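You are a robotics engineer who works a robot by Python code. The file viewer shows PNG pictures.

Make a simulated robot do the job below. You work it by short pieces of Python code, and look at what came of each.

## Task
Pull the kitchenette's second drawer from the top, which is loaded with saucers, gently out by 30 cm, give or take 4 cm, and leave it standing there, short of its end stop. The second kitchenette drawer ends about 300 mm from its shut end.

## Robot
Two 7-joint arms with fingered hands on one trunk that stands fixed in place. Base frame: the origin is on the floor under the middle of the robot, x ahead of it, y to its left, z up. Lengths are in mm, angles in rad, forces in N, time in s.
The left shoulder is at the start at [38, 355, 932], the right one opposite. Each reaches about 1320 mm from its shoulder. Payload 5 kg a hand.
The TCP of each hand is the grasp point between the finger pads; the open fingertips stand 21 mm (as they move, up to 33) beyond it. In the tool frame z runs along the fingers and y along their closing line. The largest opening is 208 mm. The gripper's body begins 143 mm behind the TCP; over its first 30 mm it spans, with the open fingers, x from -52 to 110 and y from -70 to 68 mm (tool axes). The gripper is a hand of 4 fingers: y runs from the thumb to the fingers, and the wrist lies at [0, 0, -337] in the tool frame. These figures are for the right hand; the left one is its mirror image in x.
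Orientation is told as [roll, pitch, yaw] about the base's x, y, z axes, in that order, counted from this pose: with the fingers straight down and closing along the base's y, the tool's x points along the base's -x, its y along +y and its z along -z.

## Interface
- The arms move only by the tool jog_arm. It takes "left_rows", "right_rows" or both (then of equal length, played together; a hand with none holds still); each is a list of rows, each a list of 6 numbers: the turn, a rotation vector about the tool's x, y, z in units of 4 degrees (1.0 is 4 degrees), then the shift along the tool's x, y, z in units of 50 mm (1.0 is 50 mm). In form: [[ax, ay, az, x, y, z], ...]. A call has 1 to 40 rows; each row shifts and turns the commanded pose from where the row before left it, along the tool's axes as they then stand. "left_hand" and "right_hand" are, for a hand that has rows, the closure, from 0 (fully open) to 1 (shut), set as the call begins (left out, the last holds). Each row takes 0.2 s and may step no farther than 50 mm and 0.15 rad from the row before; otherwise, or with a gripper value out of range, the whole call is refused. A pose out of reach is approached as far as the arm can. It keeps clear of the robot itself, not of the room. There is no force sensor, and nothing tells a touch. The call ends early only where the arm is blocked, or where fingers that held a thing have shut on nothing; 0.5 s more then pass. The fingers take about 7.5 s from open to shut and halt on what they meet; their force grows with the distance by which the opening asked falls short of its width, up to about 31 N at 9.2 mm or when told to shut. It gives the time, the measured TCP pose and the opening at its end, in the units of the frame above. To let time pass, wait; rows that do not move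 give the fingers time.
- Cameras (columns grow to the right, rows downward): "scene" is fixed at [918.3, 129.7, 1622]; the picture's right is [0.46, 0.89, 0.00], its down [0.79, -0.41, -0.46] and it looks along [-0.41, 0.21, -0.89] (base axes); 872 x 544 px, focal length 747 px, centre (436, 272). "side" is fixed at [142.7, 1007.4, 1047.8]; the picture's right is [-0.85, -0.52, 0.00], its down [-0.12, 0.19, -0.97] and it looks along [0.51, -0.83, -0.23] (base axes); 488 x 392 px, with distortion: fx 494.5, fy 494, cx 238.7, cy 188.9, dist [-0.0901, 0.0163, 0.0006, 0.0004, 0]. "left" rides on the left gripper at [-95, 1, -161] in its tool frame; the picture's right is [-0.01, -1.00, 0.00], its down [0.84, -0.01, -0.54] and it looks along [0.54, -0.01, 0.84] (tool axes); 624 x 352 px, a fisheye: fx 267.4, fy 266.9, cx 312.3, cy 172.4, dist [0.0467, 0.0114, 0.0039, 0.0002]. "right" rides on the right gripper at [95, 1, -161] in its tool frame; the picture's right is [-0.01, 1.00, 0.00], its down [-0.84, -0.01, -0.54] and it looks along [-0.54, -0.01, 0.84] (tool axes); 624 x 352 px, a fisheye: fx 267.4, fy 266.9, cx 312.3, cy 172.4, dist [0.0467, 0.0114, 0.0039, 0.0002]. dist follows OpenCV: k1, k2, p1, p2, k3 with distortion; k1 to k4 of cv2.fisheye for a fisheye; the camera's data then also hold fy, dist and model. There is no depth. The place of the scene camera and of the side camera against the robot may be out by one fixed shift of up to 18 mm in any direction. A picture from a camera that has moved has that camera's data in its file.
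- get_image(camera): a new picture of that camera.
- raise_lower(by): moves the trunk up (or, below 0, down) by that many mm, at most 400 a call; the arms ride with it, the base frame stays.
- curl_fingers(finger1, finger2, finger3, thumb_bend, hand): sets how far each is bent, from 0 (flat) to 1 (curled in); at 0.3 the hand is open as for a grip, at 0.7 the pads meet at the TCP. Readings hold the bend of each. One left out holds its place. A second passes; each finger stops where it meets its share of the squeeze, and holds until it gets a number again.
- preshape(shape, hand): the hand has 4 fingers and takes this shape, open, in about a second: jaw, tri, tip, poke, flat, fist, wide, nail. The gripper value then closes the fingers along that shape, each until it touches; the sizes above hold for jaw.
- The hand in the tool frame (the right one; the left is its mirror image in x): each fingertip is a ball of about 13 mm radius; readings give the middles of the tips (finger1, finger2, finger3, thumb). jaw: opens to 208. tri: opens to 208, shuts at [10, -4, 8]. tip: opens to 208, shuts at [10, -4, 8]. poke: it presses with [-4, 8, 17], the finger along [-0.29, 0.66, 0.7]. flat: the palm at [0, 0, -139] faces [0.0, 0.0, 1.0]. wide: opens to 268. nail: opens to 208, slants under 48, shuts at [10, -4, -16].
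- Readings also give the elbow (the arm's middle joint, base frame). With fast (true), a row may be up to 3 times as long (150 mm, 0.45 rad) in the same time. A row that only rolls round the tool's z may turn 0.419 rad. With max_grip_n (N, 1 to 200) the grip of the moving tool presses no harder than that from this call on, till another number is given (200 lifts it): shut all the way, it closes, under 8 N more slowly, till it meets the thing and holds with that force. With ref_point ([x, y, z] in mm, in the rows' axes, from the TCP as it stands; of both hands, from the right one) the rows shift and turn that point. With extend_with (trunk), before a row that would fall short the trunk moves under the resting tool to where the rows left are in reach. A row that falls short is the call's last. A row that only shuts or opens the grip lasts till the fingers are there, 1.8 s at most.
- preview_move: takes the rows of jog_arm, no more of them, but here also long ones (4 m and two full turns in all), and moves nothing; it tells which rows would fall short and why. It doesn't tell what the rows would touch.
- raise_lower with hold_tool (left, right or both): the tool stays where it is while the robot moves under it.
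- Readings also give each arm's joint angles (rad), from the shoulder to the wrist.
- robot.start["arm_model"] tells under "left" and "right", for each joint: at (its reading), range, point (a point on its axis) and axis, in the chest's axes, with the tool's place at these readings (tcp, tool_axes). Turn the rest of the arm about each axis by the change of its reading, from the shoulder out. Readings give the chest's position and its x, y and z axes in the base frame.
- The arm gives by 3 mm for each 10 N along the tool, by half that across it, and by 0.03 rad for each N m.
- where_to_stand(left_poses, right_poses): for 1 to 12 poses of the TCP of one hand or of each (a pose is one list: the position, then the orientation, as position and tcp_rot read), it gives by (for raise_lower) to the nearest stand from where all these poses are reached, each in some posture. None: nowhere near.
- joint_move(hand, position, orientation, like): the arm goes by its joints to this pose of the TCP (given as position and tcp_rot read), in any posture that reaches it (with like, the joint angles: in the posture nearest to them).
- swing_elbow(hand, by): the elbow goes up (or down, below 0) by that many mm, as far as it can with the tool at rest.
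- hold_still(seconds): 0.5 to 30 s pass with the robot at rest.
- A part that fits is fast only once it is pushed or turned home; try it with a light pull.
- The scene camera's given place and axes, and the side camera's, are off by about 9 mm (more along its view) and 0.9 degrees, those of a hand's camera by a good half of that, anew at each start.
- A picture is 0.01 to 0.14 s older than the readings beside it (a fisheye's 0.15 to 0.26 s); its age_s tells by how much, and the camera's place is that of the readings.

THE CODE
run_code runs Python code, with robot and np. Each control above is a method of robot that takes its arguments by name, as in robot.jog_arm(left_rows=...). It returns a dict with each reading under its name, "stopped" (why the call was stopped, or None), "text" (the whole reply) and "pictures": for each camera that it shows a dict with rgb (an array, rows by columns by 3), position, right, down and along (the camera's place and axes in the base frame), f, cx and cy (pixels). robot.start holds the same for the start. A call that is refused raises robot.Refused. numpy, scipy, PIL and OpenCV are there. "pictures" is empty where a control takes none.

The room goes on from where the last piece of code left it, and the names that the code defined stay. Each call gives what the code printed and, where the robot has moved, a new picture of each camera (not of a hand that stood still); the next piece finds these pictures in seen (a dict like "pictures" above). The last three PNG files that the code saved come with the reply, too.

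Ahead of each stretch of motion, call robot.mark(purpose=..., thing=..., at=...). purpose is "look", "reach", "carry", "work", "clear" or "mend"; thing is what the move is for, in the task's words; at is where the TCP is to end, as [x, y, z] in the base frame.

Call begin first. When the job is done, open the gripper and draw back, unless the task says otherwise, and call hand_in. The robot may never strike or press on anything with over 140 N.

Request:
begin()

```text
The code runs in /workdir/runs/start0.
time: 0.0
left_position: [627.4, 606.8, 1007.8]
left_tcp_rot: [-0.002, 0.0, 0.467]
left_finger_gap: 207.9
left_shape: jaw
left_bend: [0.3, 0.3, 0.3, 0.3]
left_fingertips: [[-29.6, 117.2, 8.4], [29.1, 116.5, 7.7], [29.2, -117.3, 7.5], [-28.4, -117.8, 8.0]]
left_joint angles: [-0.178, 2.386, 0.389, 1.522, -0.789, 1.627, -0.859]
left_elbow: [169.6, 693.8, 1291.8]
right_position: [572.0, 0.1, 927.5]
right_tcp_rot: [0.0, 0.0, 0.466]
right_finger_gap: 207.7
right_shape: jaw
right_bend: [0.3, 0.3, 0.3, 0.3]
right_fingertips: [[29.0, 116.0, 9.3], [-29.0, 115.3, 9.0], [-29.7, -116.0, 8.7], [29.0, -117.2, 8.1]]
right_joint angles: [2.1, 0.262, -1.447, 1.646, -1.105, 1.763, 2.562]
right_elbow: [487.0, -452.3, 1155.2]
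trunk travel left (down, up): [-311.0, 310.0]
chest position: [18.3, 1.6, 933.4]
chest axes: [[0.9974, 0.0, -0.0718], [0.0, 1.0, 0.0], [0.0718, 0.0, 0.9974]]
at 0 s; pictures: scene, right, left, side
```

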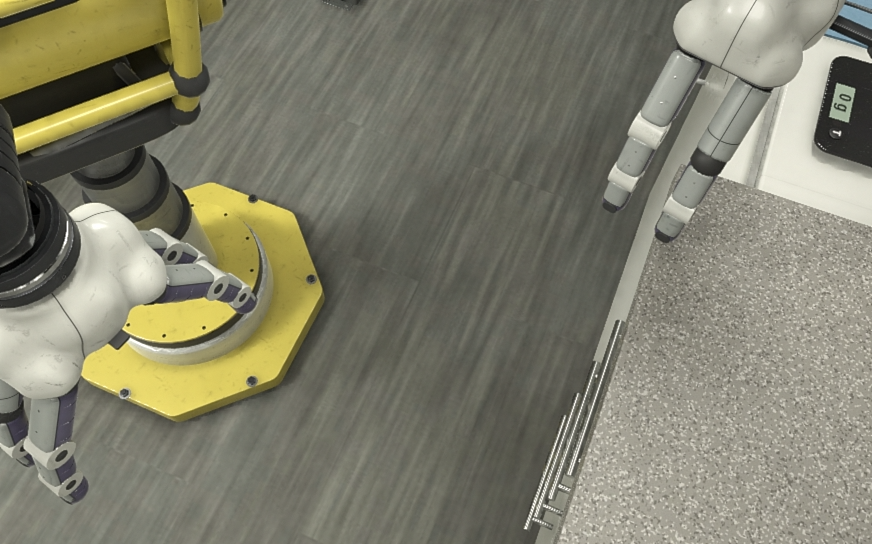

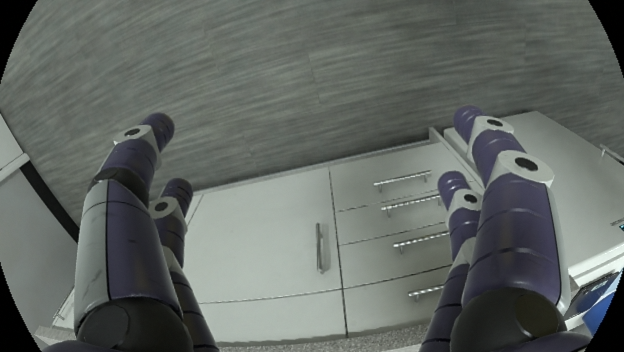

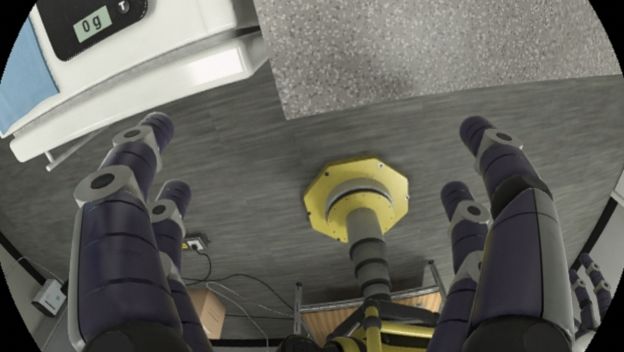

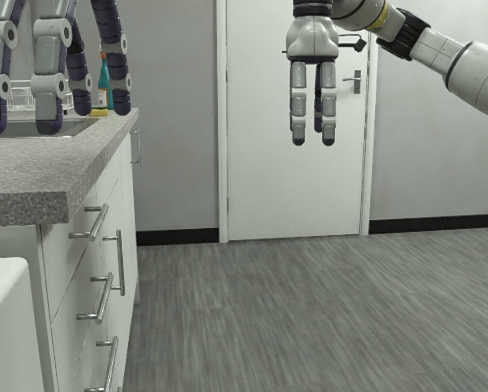

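```python
from PIL import Image
import cv2, os
print(os.getcwd())
S=robot.start
print(S.keys())
for k,p in S['pictures'].items():
    print(k,{a:(b if a!='rgb' else b.shape) for a,b in p.items()})
print(S['arm_model'])
def crop(p,box,s,name):
    im=Image.fromarray(p['rgb']).crop(box)
    im=im.resize((im.width*s,im.height*s),Image.BICUBIC); im.save(name)
P0=S['pictures']
crop(P0['scene'],(490,290,690,544),4,'a.png')
crop(P0['side'],(0,150,200,392),4,'b.png')
crop(P0['right'],(300,130,520,352),4,'c.png')
```

```text
/workdir/runs/start0
dict_keys(['stopped', 'text', 'time', 'left_position', 'left_tcp_rot', 'left_finger_gap', 'left_shape', 'left_bend', 'left_fingertips', 'left_joint angles', 'left_elbow', 'right_position', 'right_tcp_rot', 'right_finger_gap', 'right_shape', 'right_bend', 'right_fingertips', 'right_joint angles', 'right_elbow', 'trunk travel left (down, up)', 'chest position', 'chest axes', 'pictures', 'arm_model'])
scene {'position': array([ 918.3,  129.7, 1622. ]), 'right': array([0.463 , 0.8864, 0.    ]), 'down': array([ 0.7864, -0.4108, -0.4613]), 'along': array([-0.4089,  0.2136, -0.8872]), 'f': 747.3, 'cx': 436.0, 'cy': 272.0, 'age_s': 0.111, 'rgb': (544, 872, 3)}
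right {'position': array([ 484.6,  -42. , 1085.5]), 'right': array([-4.362e-01,  8.998e-01, -4.000e-04]), 'down': array([0.7581, 0.3677, 0.5386]), 'along': array([ 0.4848,  0.2346, -0.8426]), 'f': 267.4, 'cx': 312.3, 'cy': 172.4, 'fy': 266.9, 'dist': array([0.0467, 0.0114, 0.0039, 0.0002]), 'model': 'fisheye', 'age_s': 0.256, 'rgb': (352, 624, 3)}
left {'position': array([ 709.6,  651.3, 1168.5]), 'right': array([ 0.4644, -0.8856, -0.0019]), 'down': array([-0.7465, -0.3927,  0.5371]), 'along': array([-0.4765, -0.248 , -0.8435]), 'f': 267.4, 'cx': 312.3, 'cy': 172.4, 'fy': 266.9, 'dist': array([0.0467, 0.0114, 0.0039, 0.0002]), 'model': 'fisheye', 'age_s': 0.223, 'rgb': (352, 624, 3)}
side {'position': array([ 142.7, 1007.4, 1047.8]), 'right': array([-0.8539, -0.5204,  0.    ]), 'down': array([-0.1173,  0.1925, -0.9743]), 'along': array([ 0.507 , -0.832 , -0.2254]), 'f': 494.5, 'cx': 238.7, 'cy': 188.9, 'fy': 494.0, 'dist': array([-0.0901,  0.0163,  0.0006,  0.0004,  0.    ]), 'model': 'radial', 'age_s': 0.126, 'rgb': (392, 488, 3)}
{'left': {'at': [-0.17872, 2.38639, 0.38868, 1.52123, -0.78941, 1.62734, -0.85835], 'range': [[-1.15192, 2.96706], [-0.40143, 2.56563], [-2.56563, 2.56563], [0.03491, 2.51327], [-2.86234, 2.86234], [-2.00713, 2.00713], [-3.00197, 3.00197]], 'point': [[20.0, 268.6, 0.0], [20.0, 355.3, 0.0], [39.8, 460.1, 109.5], [121.5, 694.4, 368.5], [269.4, 683.9, 414.0], [577.1, 606.6, 454.5], [581.1, 606.6, 399.6]], 'axis': [[0.0, -1.0, 0.0], [0.9841, 0.0, -0.1777], [-0.1294, -0.6854, -0.7166], [0.2602, 0.6738, -0.6915], [-0.9621, 0.2417, -0.1265], [0.2414, 0.9703, 0.0178], [-0.0724, -0.0003, 0.9974]], 'slides': [False, False, False, False, False, False, False], 'tcp': [601.6, 606.7, 118.2], 'tool_axes': [[-0.8901, -0.4511, -0.0647], [-0.4499, 0.8925, -0.0324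], [0.0724, 0.0003, -0.9974]]}, 'right': {'at': [2.09946, 0.26267, -1.44758, 1.64619, -1.10427, 1.76313, 2.56145], 'range': [[-1.15192, 2.96706], [-0.40143, 2.56563], [-2.56563, 2.56563], [0.03491, 2.51327], [-2.86234, 2.86234], [-2.00713, 2.00713], [-3.00197, 3.00197]], 'point': [[20.0, -268.6, 0.0], [20.0, -355.3, 0.0], [147.5, -395.0, 74.5], [450.9, -452.0, 257.0], [496.9, -312.1, 305.6], [528.0, -0.2, 369.2], [532.0, -0.2, 314.3]], 'axis': [[0.0, -1.0, 0.0], [0.5044, 0.0, -0.8635], [0.8339, -0.2596, 0.4871], [-0.5281, -0.1187, 0.8408], [0.0972, 0.9752, 0.1987], [-0.991, 0.1134, -0.0715], [0.072, 0.0001, -0.9974]], 'slides': [False, False, False, False, False, False, False], 'tcp': [552.3, -0.2, 32.9], 'tool_axes': [[-0.8908, -0.4498, -0.0644], [-0.4486, 0.8931, -0.0323], [0.072, 0.0001, -0.9974]]}}
at 0 s; pictures: a.png, b.png, c.png
```

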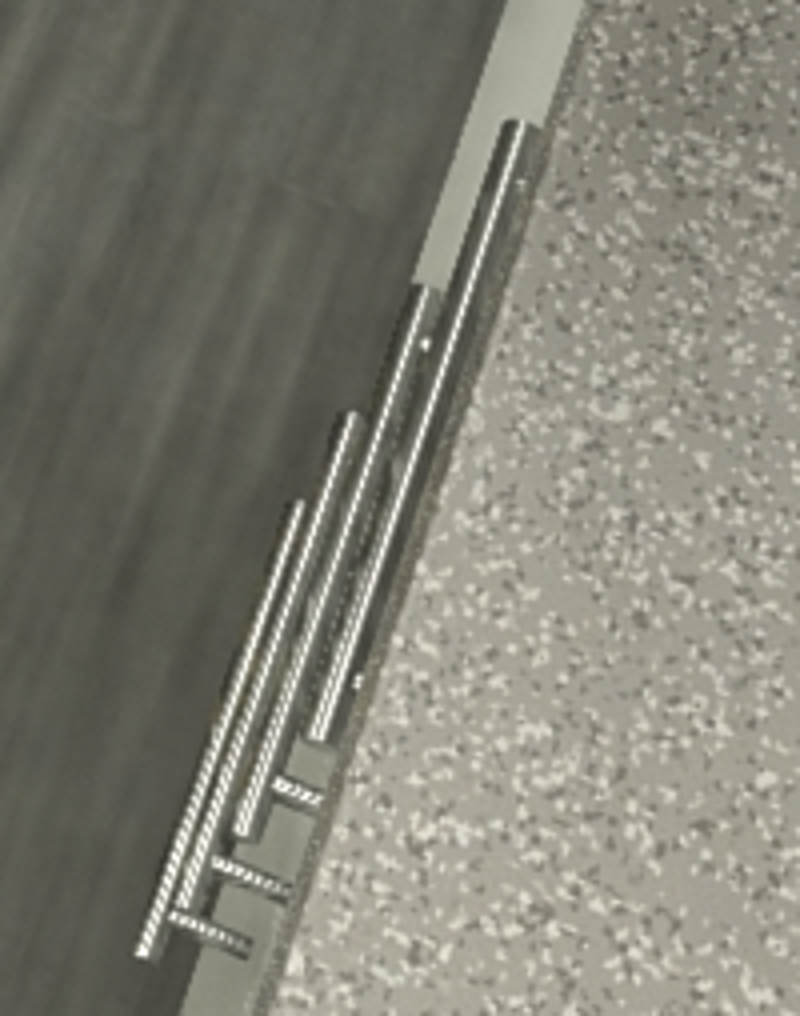

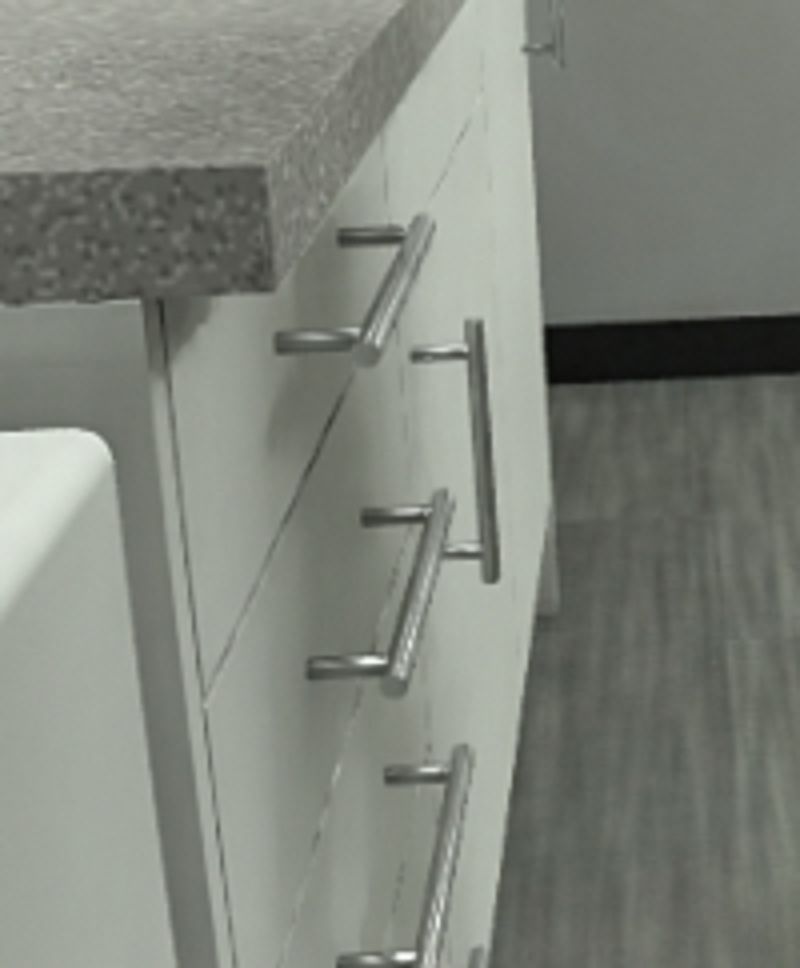

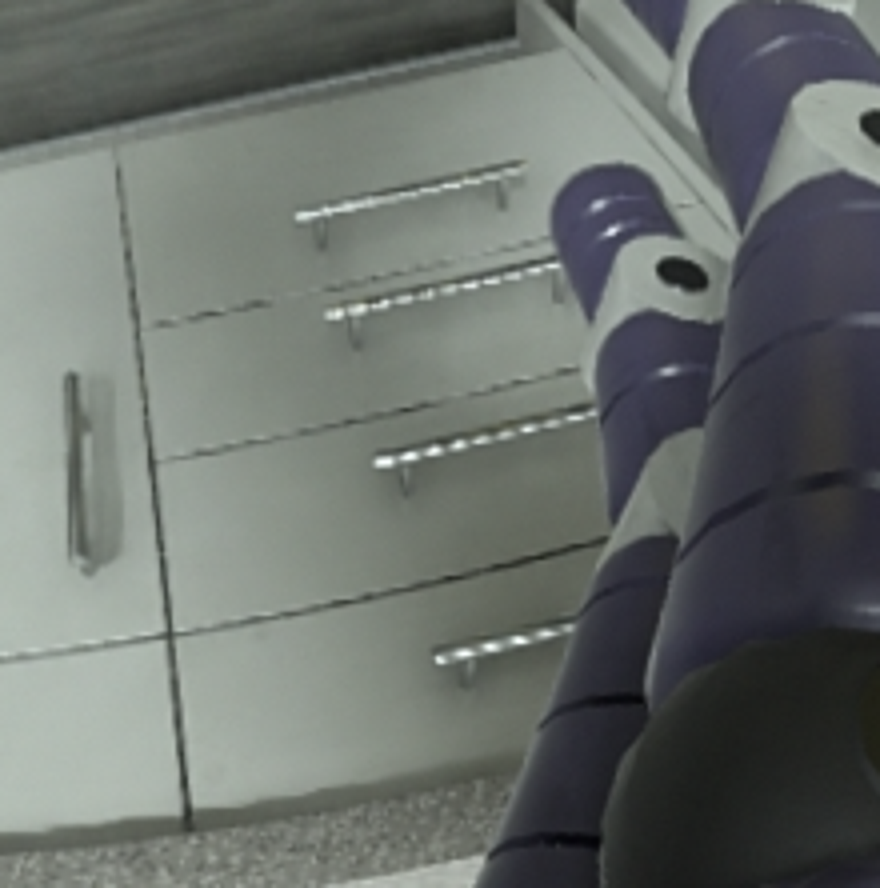

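```python
def ray(p,u,v):
    K=np.array([[p['f'],0,p['cx']],[0,p.get('fy',p['f']),p['cy']],[0,0,1.]])
    pt=np.array([[[u,v]]],float)
    if p.get('model')=='fisheye': x,y=cv2.fisheye.undistortPoints(pt,K,np.array(p['dist'],float))[0,0]
    elif p.get('model')=='radial': x,y=cv2.undistortPoints(pt,K,np.array(p['dist'],float))[0,0]
    else: x,y=(u-p['cx'])/p['f'],(v-p['cy'])/p['f']
    d=x*np.array(p['right'])+y*np.array(p['down'])+np.array(p['along'])
    return np.array(p['position'],float),d/np.linalg.norm(d)
def proj(p,X):
    X=np.atleast_2d(np.array(X,float))-p['position']
    c=np.stack([X@p['right'],X@p['down'],X@p['along']],1)
    K=np.array([[p['f'],0,p['cx']],[0,p.get('fy',p['f']),p['cy']],[0,0,1.]])
    if p.get('model')=='fisheye': return cv2.fisheye.projectPoints(c[None],np.zeros(3),np.zeros(3),K,np.array(p['dist'],float))[0][0]
    d=np.array(p['dist'],float) if p.get('model')=='radial' else np.zeros(5)
    return cv2.projectPoints(c,np.zeros(3),np.zeros(3),K,d)[0][:,0]
def tri(rs):
    A=np.zeros((3,3));b=np.zeros(3)
    for o,d in rs:
        M=np.eye(3)-np.outer(d,d);A+=M;b+=M@o
    X=np.linalg.solve(A,b)
    return X,[round(float(np.linalg.norm(np.cross(X-o,d))),1) for o,d in rs]
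np.set_printoptions(precision=3,suppress=True,linewidth=150)
sc=lambda u,v:ray(P0['scene'],490+u/4-.5,290+v/4-.5)
sd=lambda u,v:ray(P0['side'],u/4-.5,150+v/4-.5)
rt=lambda u,v:ray(P0['right'],300+u/4-.5,130+v/4-.5)
print('H1 near',tri([sc(518,122),sd(367,352)]))
print('H1 far',tri([sc(320,742),sd(424,222)]),tri([sc(320,742),sd(424,222),rt(435,659)]))
print('H2 near',tri([sc(425,287),sd(394,683)]))
print('H2 far',tri([sc(246,838),sd(443,497)]),tri([sc(246,838),sd(443,497),rt(374,463)]))
print('H3 far',tri([sd(463,752),rt(325,316)]))
print('H4 far',tri([sc(148,958),rt(295,218)]))
print('H4 near',tri([sc(298,502),rt(525,168)]))
print('corner',tri([sd(270,167),ray(P0['left'],287,120),ray(P0['scene'],683,166)]))
crop(P0['scene'],(560,0,872,300),3,'a.png')
crop(P0['left'],(0,0,624,352),2,'b.png')
crop(P0['right'],(0,0,624,352),2,'c.png')
```

```text
H1 near (array([706.501, 500.432, 801.531]), [11.5, 11.5])
H1 far (array([834.432, 348.456, 801.82 ]), [10.7, 10.7]) (array([833.94 , 348.505, 800.525]), [10.2, 11.2, 1.6])
H2 near (array([705.838, 500.069, 660.183]), [12.0, 12.0])
H2 far (array([833.381, 348.665, 659.384]), [11.0, 11.0]) (array([834.216, 347.577, 658.495]), [10.8, 11.2, 1.6])
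H3 far (array([843.643, 350.153, 511.289]), [3.2, 3.2])
H4 far (array([824.516, 334.996, 416.561]), [2.1, 2.1])
H4 near (array([700.808, 479.639, 419.156]), [4.8, 4.8])
corner (array([606.439, 626.128, 911.472]), [7.1, 3.1, 9.7])
at 0 s; pictures: a.png, b.png, c.png
```

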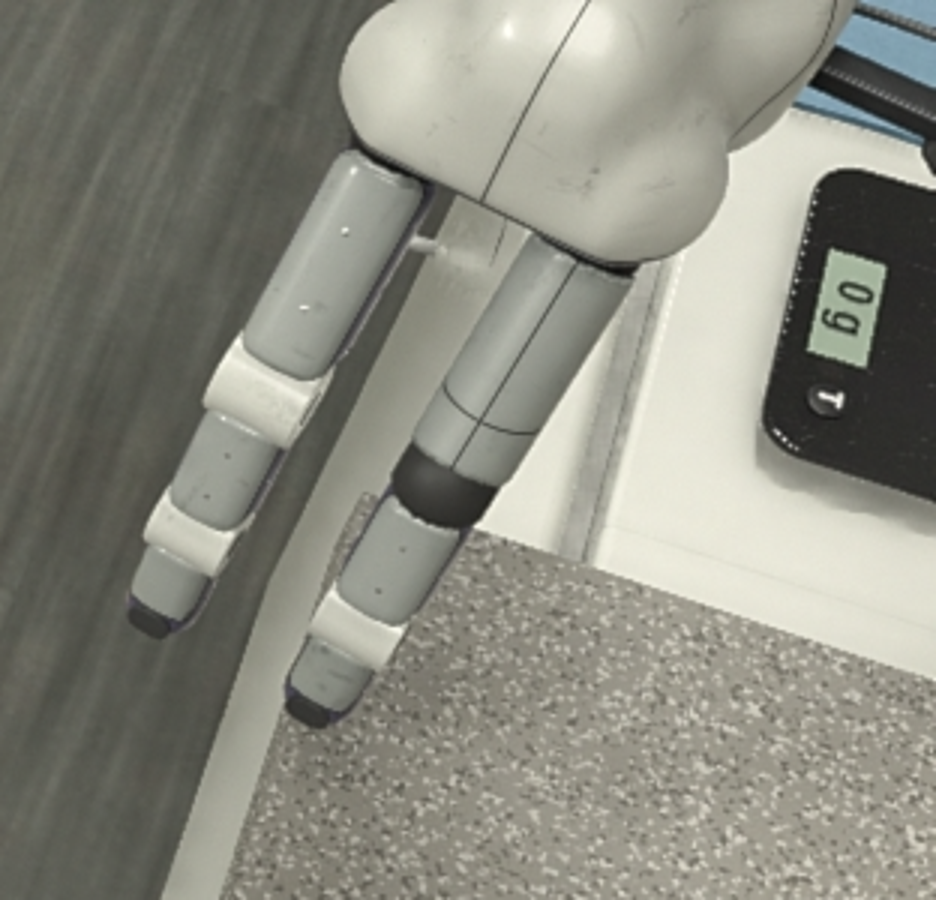

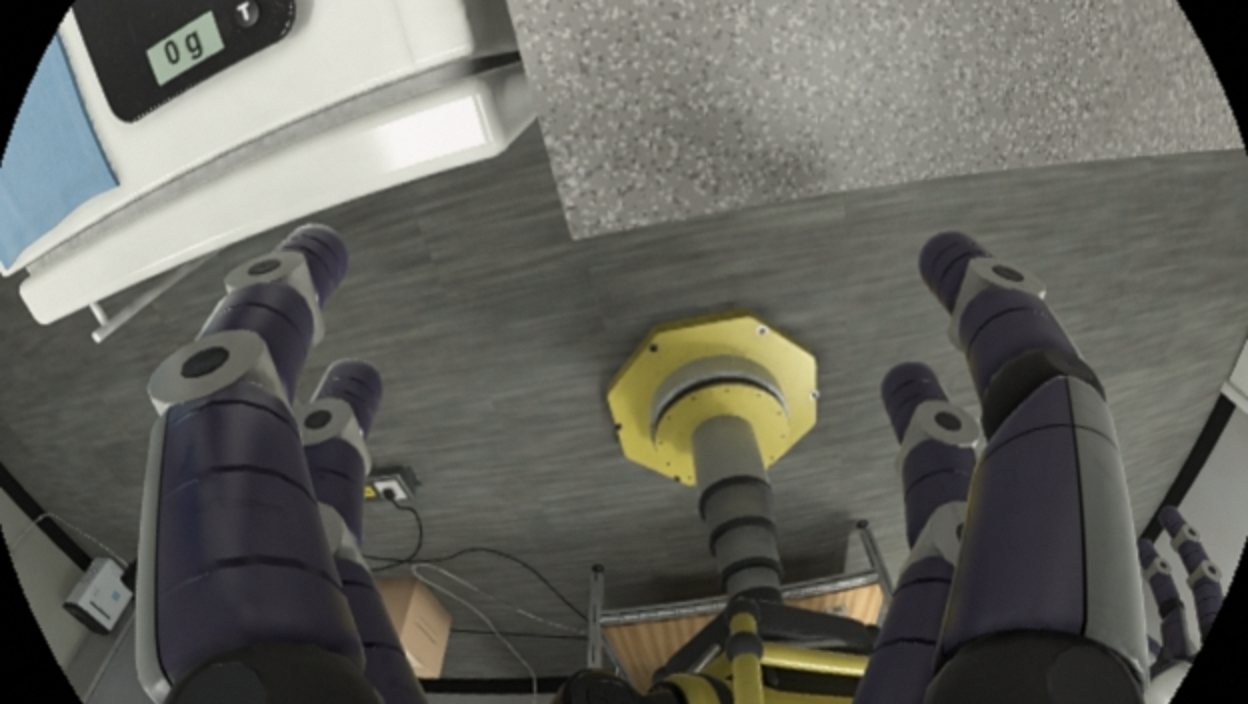

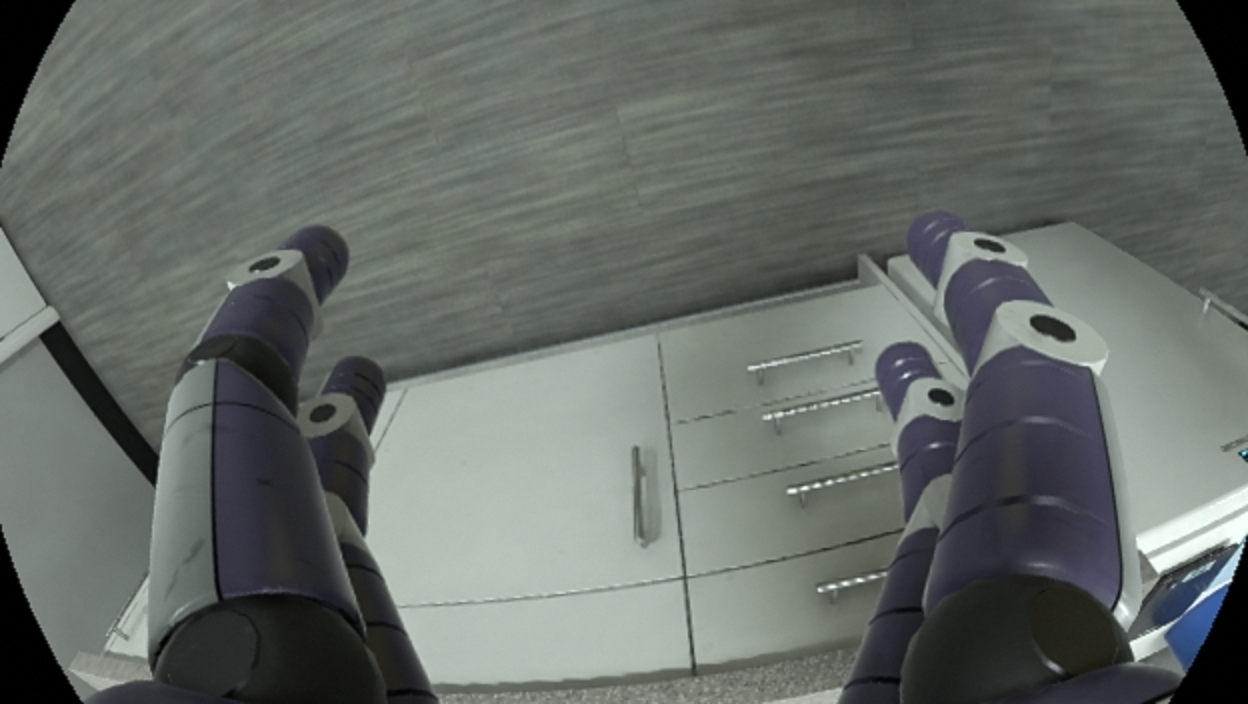

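```python
from scipy.spatial.transform import Rotation as Rot, Slerp
from PIL import ImageDraw
R0=np.diag([-1.,1,-1])
def Rof(rpy): return Rot.from_euler('xyz',rpy).as_matrix()@R0
def rpyof(R): return Rot.from_matrix(R@R0.T).as_euler('xyz')
def tips(r,h):
    return np.array(r[h+'_position'])+np.array(r[h+'_fingertips'])@Rof(r[h+'_tcp_rot']).T
def overlay(p,pts,box,s,name,rad=13):
    im=Image.fromarray(p['rgb']).crop(box); im=im.resize((im.width*s,im.height*s),Image.BICUBIC)
    d=ImageDraw.Draw(im)
    for X,(u,v) in zip(pts,proj(p,pts)):
        r=rad*p['f']/np.linalg.norm(X-p['position'])*s
        x,y=(u+.5-box[0])*s,(v+.5-box[1])*s
        d.ellipse([x-r,y-r,x+r,y+r],outline='red')
    im.save(name)
T=np.vstack([tips(S,'left'),tips(S,'right')])
overlay(P0['scene'],T,(0,0,872,544),2,'a.png')
overlay(P0['side'],T,(0,0,400,200),4,'b.png')
overlay(P0['right'],T[4:],(100,60,560,260),3,'c.png')
def rows_from(poses,p,R):
    rows=[]
    for q,Q in poses:
        rv=Rot.from_matrix(R.T@Q).as_rotvec()
        rows.append(list(np.degrees(rv)/4)+list(R.T@(q-p)/50)); p,R=q,Q
    return [[float(a) for a in r] for r in rows]
def Rgrip(yaw,tilt,up):
    z=np.array([np.cos(yaw)*np.cos(tilt),np.sin(yaw)*np.cos(tilt),-np.sin(tilt)])
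    x=up*np.array([-np.sin(yaw),np.cos(yaw),0]); return np.stack([x,np.cross(z,x),z],1)
yaw=np.radians(40.1); n=np.array([np.cos(yaw),np.sin(yaw),0]); H=np.array([770,424,659.])
p0=np.array(S['right_position']); Rr=Rof(S['right_tcp_rot'])
for up in (1,-1):
  for tilt in (0,20):
    G=Rgrip(yaw,np.radians(tilt),up)
    sl=Slerp([0,1],Rot.from_matrix([Rr,G]))
    poses=[(p0+(H-100*n-p0)*t,sl(t).as_matrix()) for t in np.linspace(0,1,21)[1:]]
    poses+=[(H,G),(H-140*n,G),(H-278*n,G),(H-330*n,G),(H-380*n,G)]
    r=robot.preview_move(right_rows=rows_from(poses,p0,Rr))
    print(up,tilt,np.degrees(Rot.from_matrix(Rr.T@G).magnitude()),r['text'])
```

```text
1 0 112.58940714008686 every row is in reach
right fingertips at the last pose, as now bent (base frame): [[467.0, 207.0, 774.0], [504.0, 163.0, 774.0], [505.0, 163.0, 542.0], [467.0, 207.0, 541.0]]
1 20 99.99038151304183 right hand would fall short: row 15 (row 15: the arm would meet the robot's body; short by 20.0 mm and 0.07 rad; another posture of the arm reaches the last pose; with extend_with the robot looks for a place from which the rows are in reach)
right fingertips at the last pose, as now bent (base frame): [[497.0, 232.0, 764.0], [534.0, 188.0, 764.0], [474.0, 136.0, 546.0], [435.0, 180.0, 545.0]]
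-1 0 128.01555360211407 right hand would fall short: row 17, 18, 19, 20, 21, 22, 23, 24, 25 (row 17: the arm would meet the robot's body; short by 11.0 mm and 0.052 rad; another posture of the arm reaches the last pose; with extend_with the robot looks for a place from which the rows are in reach)
right fingertips at the last pose, as now bent (base frame): [[504.0, 163.0, 542.0], [467.0, 207.0, 542.0], [467.0, 207.0, 774.0], [504.0, 162.0, 775.0]]
-1 20 118.9795228241694 right hand would fall short: row 20, 21, 22, 23, 24, 25 (row 20: joint 5 at its end (1 is at the shoulder); short by 7.0 mm and 0.035 rad; another posture of the arm reaches the last pose; with extend_with the robot looks for a place from which the rows are in reach)
right fingertips at the last pose, as now bent (base frame): [[473.0, 137.0, 546.0], [436.0, 181.0, 546.0], [496.0, 232.0, 764.0], [533.0, 187.0, 765.0]]
at 0 s; pictures: scene, side, a.png, b.png, c.png
```

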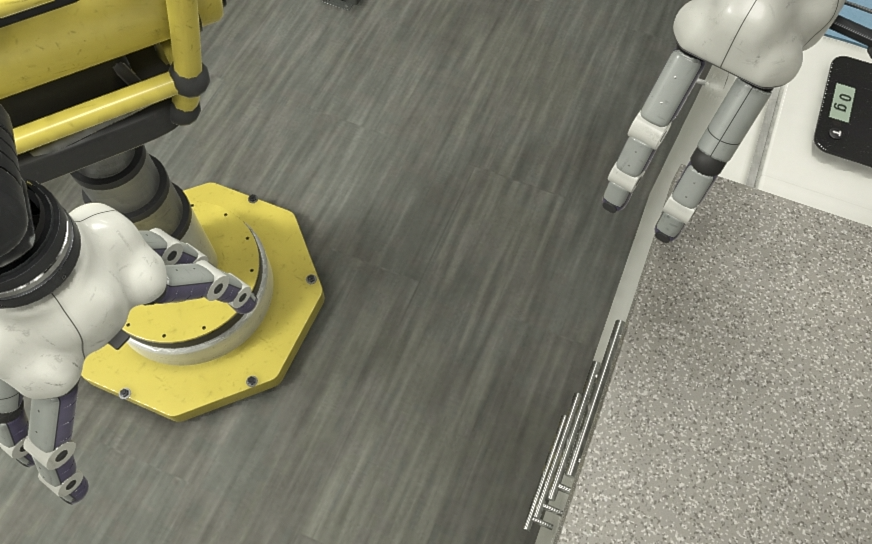

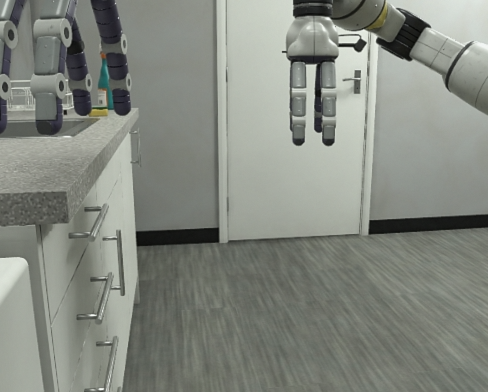

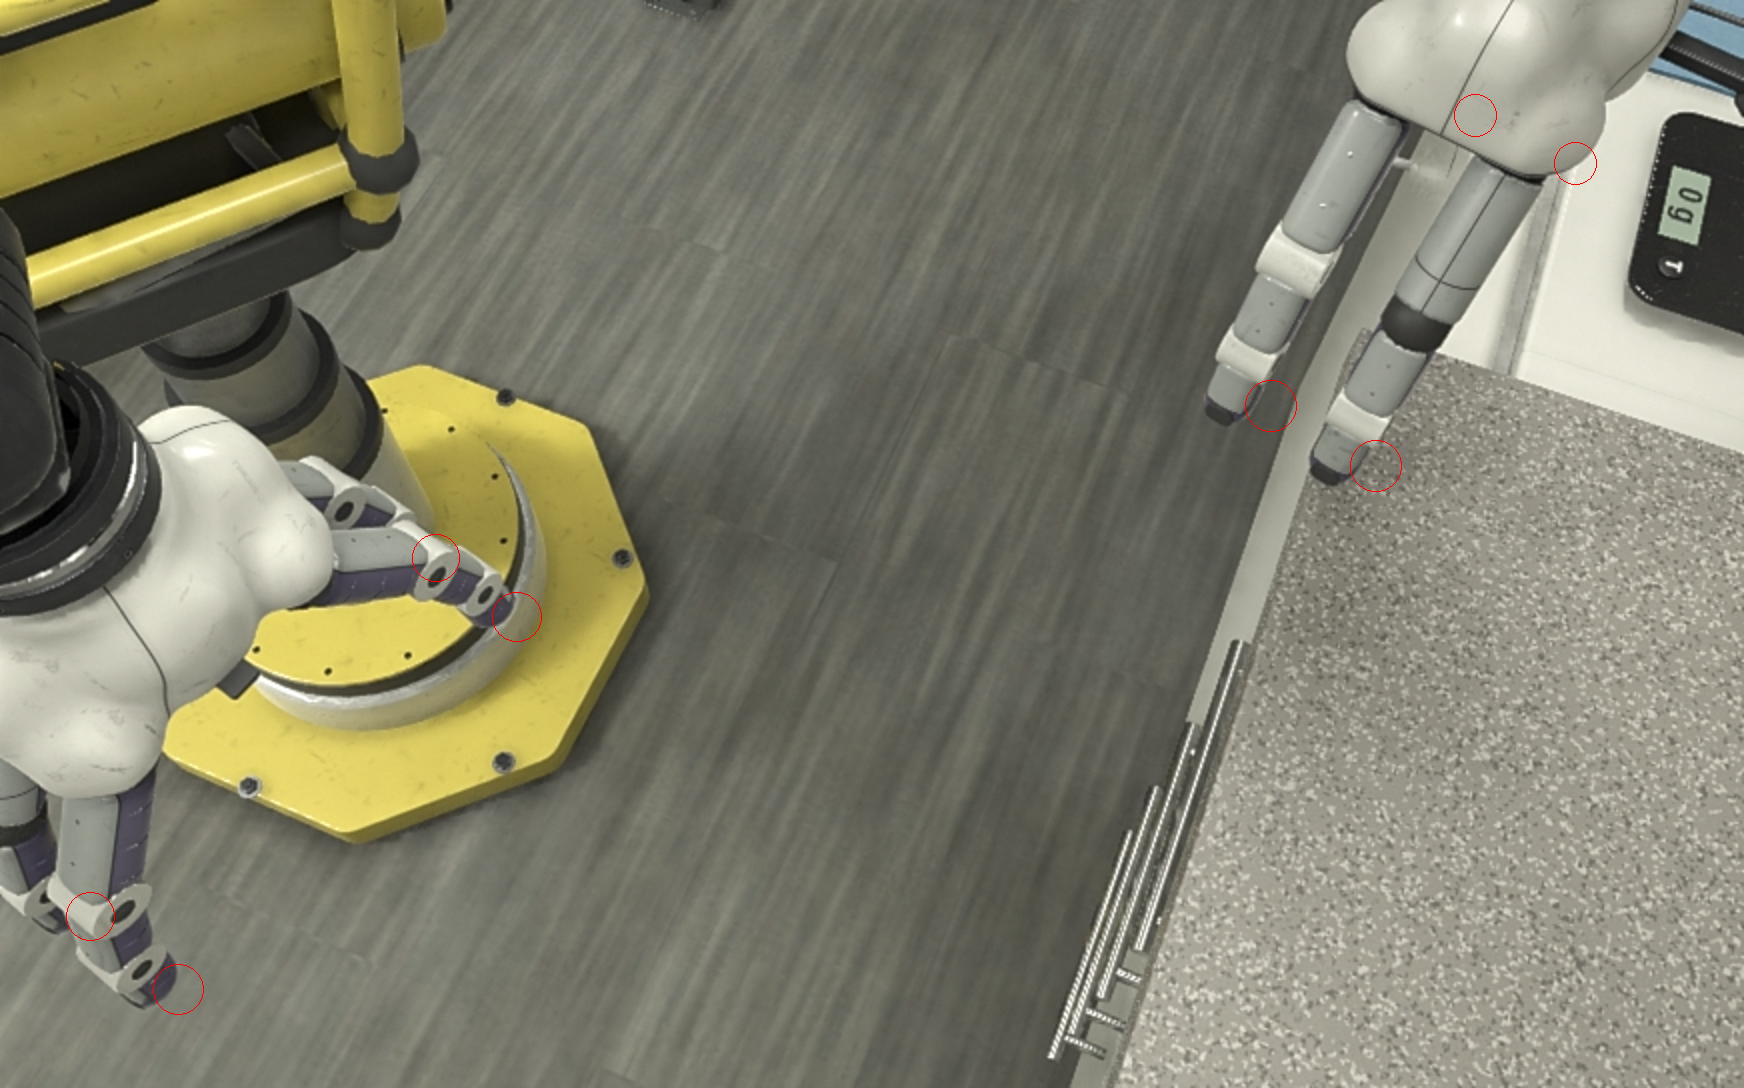

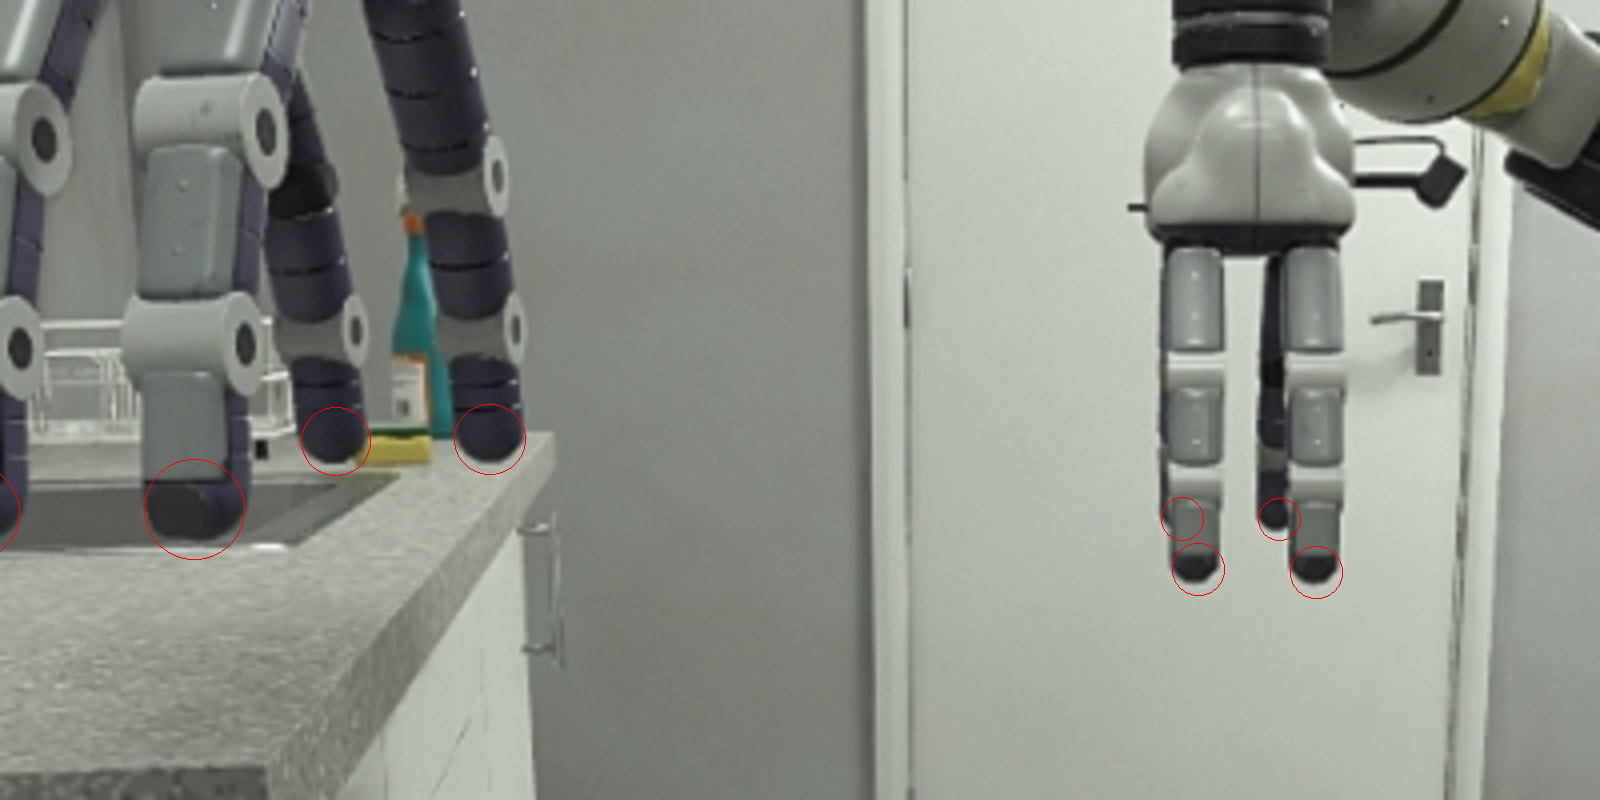

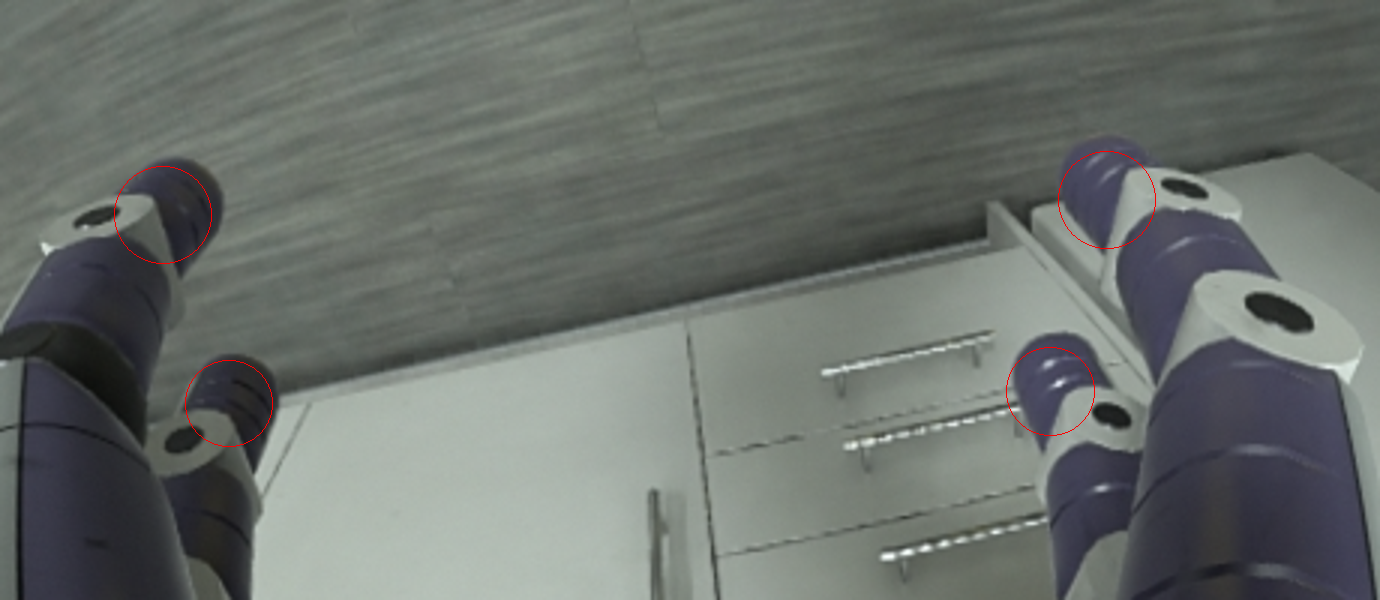

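```python
from scipy.optimize import least_squares
def adj(p,e,hand=False):
    q=dict(p); A=np.stack([p['right'],p['down'],p['along']],1)
    B=A@Rot.from_rotvec(e[3:]).as_matrix()
    q['position']=np.array(p['position'])+A@e[:3]; q['right'],q['down'],q['along']=B.T
    return q
px=lambda u,v,s,ox=0,oy=0:np.array([ox+u/s-.5,oy+v/s-.5])
# known points: (cam, picture, X, pixel, sigma)
known=[('scene',P0['scene'],T[2],px(1232,400,2),2),('scene',P0['scene'],T[3],px(1336,460,2),2),
('scene',P0['scene'],T[5],px(490,606,2),2),('scene',P0['scene'],T[6],px(152,980,2),2),('scene',P0['scene'],T[7],px(57,908,2),3),
('side',P0['side'],T[1],px(194,497,4),2),('side',P0['side'],T[3],px(333,431,4),1.5),('side',P0['side'],T[2],px(489,430,4),1.5),
('side',P0['side'],T[5],px(1195,560,4),1),('side',P0['side'],T[4],px(1314,561,4),1),('side',P0['side'],T[7],px(1275,511,4),1),
('right',P0['right'],T[7],px(176,205,3,100,60),2),('right',P0['right'],T[6],px(236,397,3,100,60),2),('right',P0['right'],T[4],px(1107,185,3,100,60),2),('right',P0['right'],T[5],px(1057,377,3,100,60),2)]
for k in known: print(k[0],proj(k[1],k[2])[0]-k[3])
# cabinet: cx,cy,yaw,L,z1..z4,standoff,postsep, corner(3)
def cab(c,i,s,d=0):
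    n=np.array([np.cos(c[2]),np.sin(c[2]),0]); t=np.array([-n[1],n[0],0])
    return np.array([c[0],c[1],c[3+i]])+t*s+n*d
E=lambda i,sg:(lambda c:cab(c,i,sg*c[3]/2))
F=lambda i,sg:(lambda c:cab(c,i,sg*c[9]/2,c[8]))
CO=lambda c:c[10:13]
a=lambda u,v:px(u,v,4,490,290); b=lambda u,v:px(u,v,4,0,150); g=lambda u,v:px(u,v,4,300,130)
obs=[('scene',P0['scene'],E(1,1),a(518,122),1),('scene',P0['scene'],E(1,-1),a(320,742),1),('scene',P0['scene'],E(2,1),a(425,287),1),('scene',P0['scene'],E(2,-1),a(246,838),1),
('scene',P0['scene'],E(3,1),a(350,412),1),('scene',P0['scene'],E(4,1),a(298,502),1),('scene',P0['scene'],E(4,-1),a(148,958),1),('scene',P0['scene'],F(4,-1),a(250,946),1),
('side',P0['side'],E(1,1),b(367,352),.7),('side',P0['side'],E(1,-1),b(424,224),.7),('side',P0['side'],E(2,1),b(394,683),.7),('side',P0['side'],E(2,-1),b(443,499),.7),('side',P0['side'],E(3,-1),b(463,753),.7),
('side',P0['side'],F(1,1),b(277,343),.7),('side',P0['side'],F(1,-1),b(339,236),.7),('side',P0['side'],F(2,1),b(308,669),.7),('side',P0['side'],F(2,-1),b(362,517),.7),('side',P0['side'],F(3,-1),b(386,774),.7),
('right',P0['right'],E(1,-1),g(435,657),.7),('right',P0['right'],E(2,-1),g(374,461),.7),('right',P0['right'],E(3,-1),g(325,315),.7),('right',P0['right'],E(4,-1),g(295,217),.7),('right',P0['right'],E(4,1),g(525,168),.7),
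('right',P0['right'],F(1,-1),g(468,686),1),('right',P0['right'],F(2,-1),g(406,493),1),('right',P0['right'],F(3,-1),g(357,346),1),('right',P0['right'],F(4,-1),g(322,247),1),('right',P0['right'],F(4,1),g(503,206),1),('right',P0['right'],F(3,1),g(560,300),1),
('side',P0['side'],CO,b(270,167),1),('scene',P0['scene'],CO,px(372,495,3,560,0),2),('left',P0['left'],CO,px(574,239,2),1)]
cams=['scene','side','right','left']
def res(x):
    e={k:x[6*i:6*i+6] for i,k in enumerate(cams)}; c=x[24:]
    r=[]
    for k in cams:
        sp,sr=(10,.010) if k in('scene','side') else (3,.006)
        r+=list(e[k][:3]/sp)+list(e[k][3:]/sr)
    for k,p,X,u,s in known: r+=list((proj(adj(p,e[k]),X)[0]-u)/s)
    for k,p,f,u,s in obs: r+=list((proj(adj(p,e[k]),f(c))[0]-u)/s)
    return np.array(r)
x0=np.r_[np.zeros(24),770,424,.7,198,801,659,520,400,37,160,606,626,911]
sol=least_squares(res,x0,x_scale='jac',loss='soft_l1'); x=sol.x
print(x[:24].reshape(4,6)); print(x[24:],np.degrees(x[26])); print(np.sqrt(np.diag(np.linalg.inv(sol.jac.T@sol.jac)))[24:]); print(res(x).round(1))
```

```text
scene [19.574  2.845]
scene [19.994  2.872]
scene [13.38   5.636]
scene [13.36   4.875]
scene [16.661  4.394]
side [0.085 3.097]
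side [0.818 2.607]
side [0.205 2.422]
side [0.842 2.445]
side [0.655 2.789]
side [1.2   2.019]
right [-4.244  3.318]
right [-2.202  2.183]
right [-0.06   5.027]
right [-2.169  4.827]
[[ 7.204 -4.911 -7.074 -0.012  0.012  0.001]
 [ 0.785  3.864 -1.916 -0.001  0.001  0.003]
 [-3.694  3.045 -1.306 -0.     0.007  0.006]
 [-0.859 -1.441 -0.351  0.002 -0.001 -0.   ]]
[778.955 430.993   0.695 199.303 797.911 654.549 511.183 387.59   37.735 160.599 610.739 631.23  910.626] 39.82459102412432
[1.342 1.401 0.004 1.204 1.667 2.382 3.246 4.544 0.738 1.863 2.151 2.019 1.683]
[ 0.7 -0.5 -0.7 -1.2  1.2  0.1  0.1  0.4 -0.2 -0.1  0.1  0.3 -1.2  1.  -0.4 -0.   1.2  1.  -0.3 -0.5 -0.1  0.3 -0.2 -0.   0.4 -0.4  0.  -0.5 -0.8
  0.6 -0.3 -0.2  0.8 -0.1 -0.2 -0.2  0.1  0.1 -0.4 -0.1 -0.1  0.1 -0.4  0.3  0.2 -0.  -0.7  0.   0.2 -0.3  0.3  0.3 -0.5  0.1  0.6  0.5  0.3 -0.
  0.  -0.  -0.4 -0.6  0.2  0.4  0.2  0.2 -0.7 -0.4  0.2  0.3  0.2  0.4  0.  -0.4  0.4  1.1  0.1 -0.6 -0.1 -0.5  0.4 -0.4  0.1  0.1  0.2  0.1 -0.1
 -0.2 -0.4  0.5 -0.7  0.4  0.2  0.4  0.9 -0.1 -0.  -0.   0.3 -0.7 -0.6 -0.6 -0.  -0.   0.   0.1  0.1  0.2  0.4  0.3 -0.1 -0.1 -0.3 -0.2 -2.2 -0.1
 -0.1 -0.2]
at 0 s; pictures: none, as the robot has not moved
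```

```python
c=x[24:]; yaw=c[2]; n=np.array([np.cos(yaw),np.sin(yaw),0]); tt=np.array([-n[1],n[0],0]); H=cab(c,2,0)
G=Rgrip(yaw,0,1); sl=Slerp([0,1],Rot.from_matrix([Rr,G]))
def ease(N,ramp):
    v=np.minimum(1,np.minimum(np.arange(N)+.5,N-np.arange(N)-.5)/ramp); v=np.sin(v*np.pi/2)**1.5
    return np.clip(np.cumsum(v)/v.sum(),0,1)
pre=H-70*n; ctl=H-200*n+np.array([0,0,10])
bez=lambda t:(1-t)**2*p0+2*t*(1-t)*ctl+t*t*pre
poses=[(bez(t),sl(t).as_matrix()) for t in ease(26,4)]
rest=[(H+d*n,G) for d in (-30,8,-40,-90,-140,-190,-240,-275,-320,-370)]
r=robot.preview_move(right_rows=rows_from(poses+rest,p0,Rr)); print(r['text'])
if r['text'].startswith('every row'):
    robot.mark(purpose='reach',thing='handle of the second drawer from the top',at=[float(v) for v in H+6*n])
    r1=robot.jog_arm(right_rows=rows_from(poses,p0,Rr),right_hand=0.73); print(r1['text'])
```

```text
every row is in reach
right fingertips at the last pose, as now bent (base frame): [[482.0, 222.0, 770.0], [520.0, 177.0, 770.0], [520.0, 177.0, 538.0], [482.0, 221.0, 537.0]]
time: 8.9
left_position: [627.3, 606.8, 1008.0]
left_tcp_rot: [-0.002, -0.001, 0.467]
left_finger_gap: 207.9
left_shape: jaw
left_bend: [0.3, 0.3, 0.3, 0.3]
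left_fingertips: [[-29.6, 117.2, 8.4], [29.1, 116.5, 7.7], [29.2, -117.3, 7.5], [-28.4, -117.8, 8.0]]
left_joint angles: [-0.176, 2.389, 0.384, 1.52, -0.785, 1.625, -0.86]
left_elbow: [164.4, 691.4, 1293.7]
right_position: [724.6, 386.1, 655.1]
right_tcp_rot: [1.566, 0.001, -0.875]
right_finger_gap: 56.3
right_shape: jaw
right_bend: [0.59, 0.59, 0.59, 0.59]
right_fingertips: [[28.9, 41.0, 8.7], [-28.6, 40.6, 9.6], [-29.6, -41.2, 7.9], [28.7, -42.2, 7.4]]
right_joint angles: [1.566, -0.159, -2.065, 1.616, -0.321, -1.175, 2.089]
right_elbow: [533.0, -242.1, 875.0]
right joints allow a turn about the tool's z of: [2.618, -0.524]
trunk travel left (down, up): [-311.0, 310.0]
chest position: [18.2, 1.6, 933.3]
chest axes: [[0.9974, 0.0, -0.0718], [0.0, 1.0, 0.0], [0.0718, 0.0, 0.9974]]
at 9 s; pictures: scene, right, side
```

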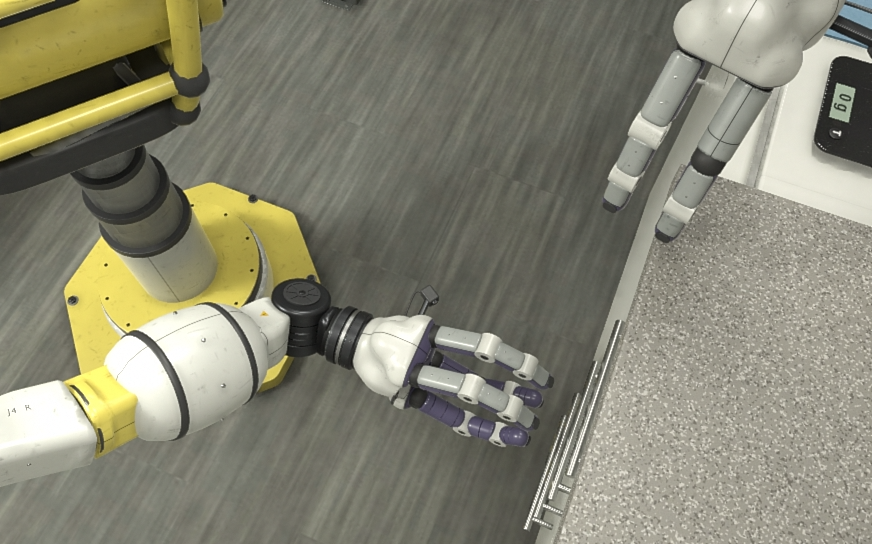

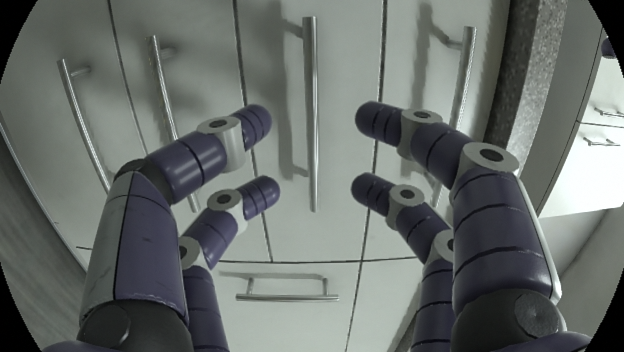

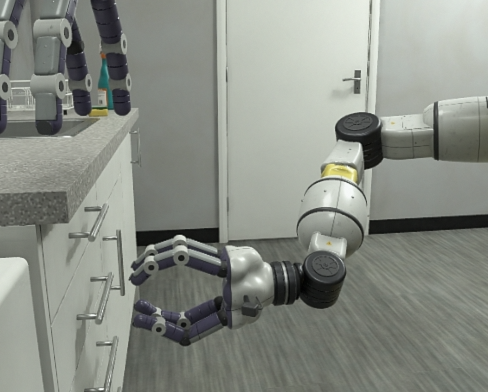

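```python
P1=dict(seen)
e={k:x[6*i:6*i+6] for i,k in enumerate(cams)}
T1=tips(r1,'right')
hp=np.array([f(i,s)(c) for f in (E,F) for i in (1,2,3,4) for s in (1,-1)])
def overlay2(p,sets,box,s,name):
    im=Image.fromarray(p['rgb']).crop(box); im=im.resize((im.width*s,im.height*s),Image.BICUBIC)
    d=ImageDraw.Draw(im)
    for pts,rad in sets:
      for X,(u,v) in zip(pts,proj(p,pts)):
        r=rad*p['f']/np.linalg.norm(X-p['position'])*s
        xx,y=(u+.5-box[0])*s,(v+.5-box[1])*s
        d.ellipse([xx-r,y-r,xx+r,y+r],outline='red')
    im.save(name)
overlay2(adj(P1['right'],e['right']),[(T1,13),(hp,6)],(40,0,500,260),3,'a.png')
overlay2(adj(P1['side'],e['side']),[(T1,13),(hp,6)],(50,190,280,392),5,'b.png')
overlay2(adj(P1['scene'],e['scene']),[(T1,13),(hp,6)],(420,300,660,544),4,'c.png')
```

```text
at 9 s; pictures: a.png, b.png, c.png
```

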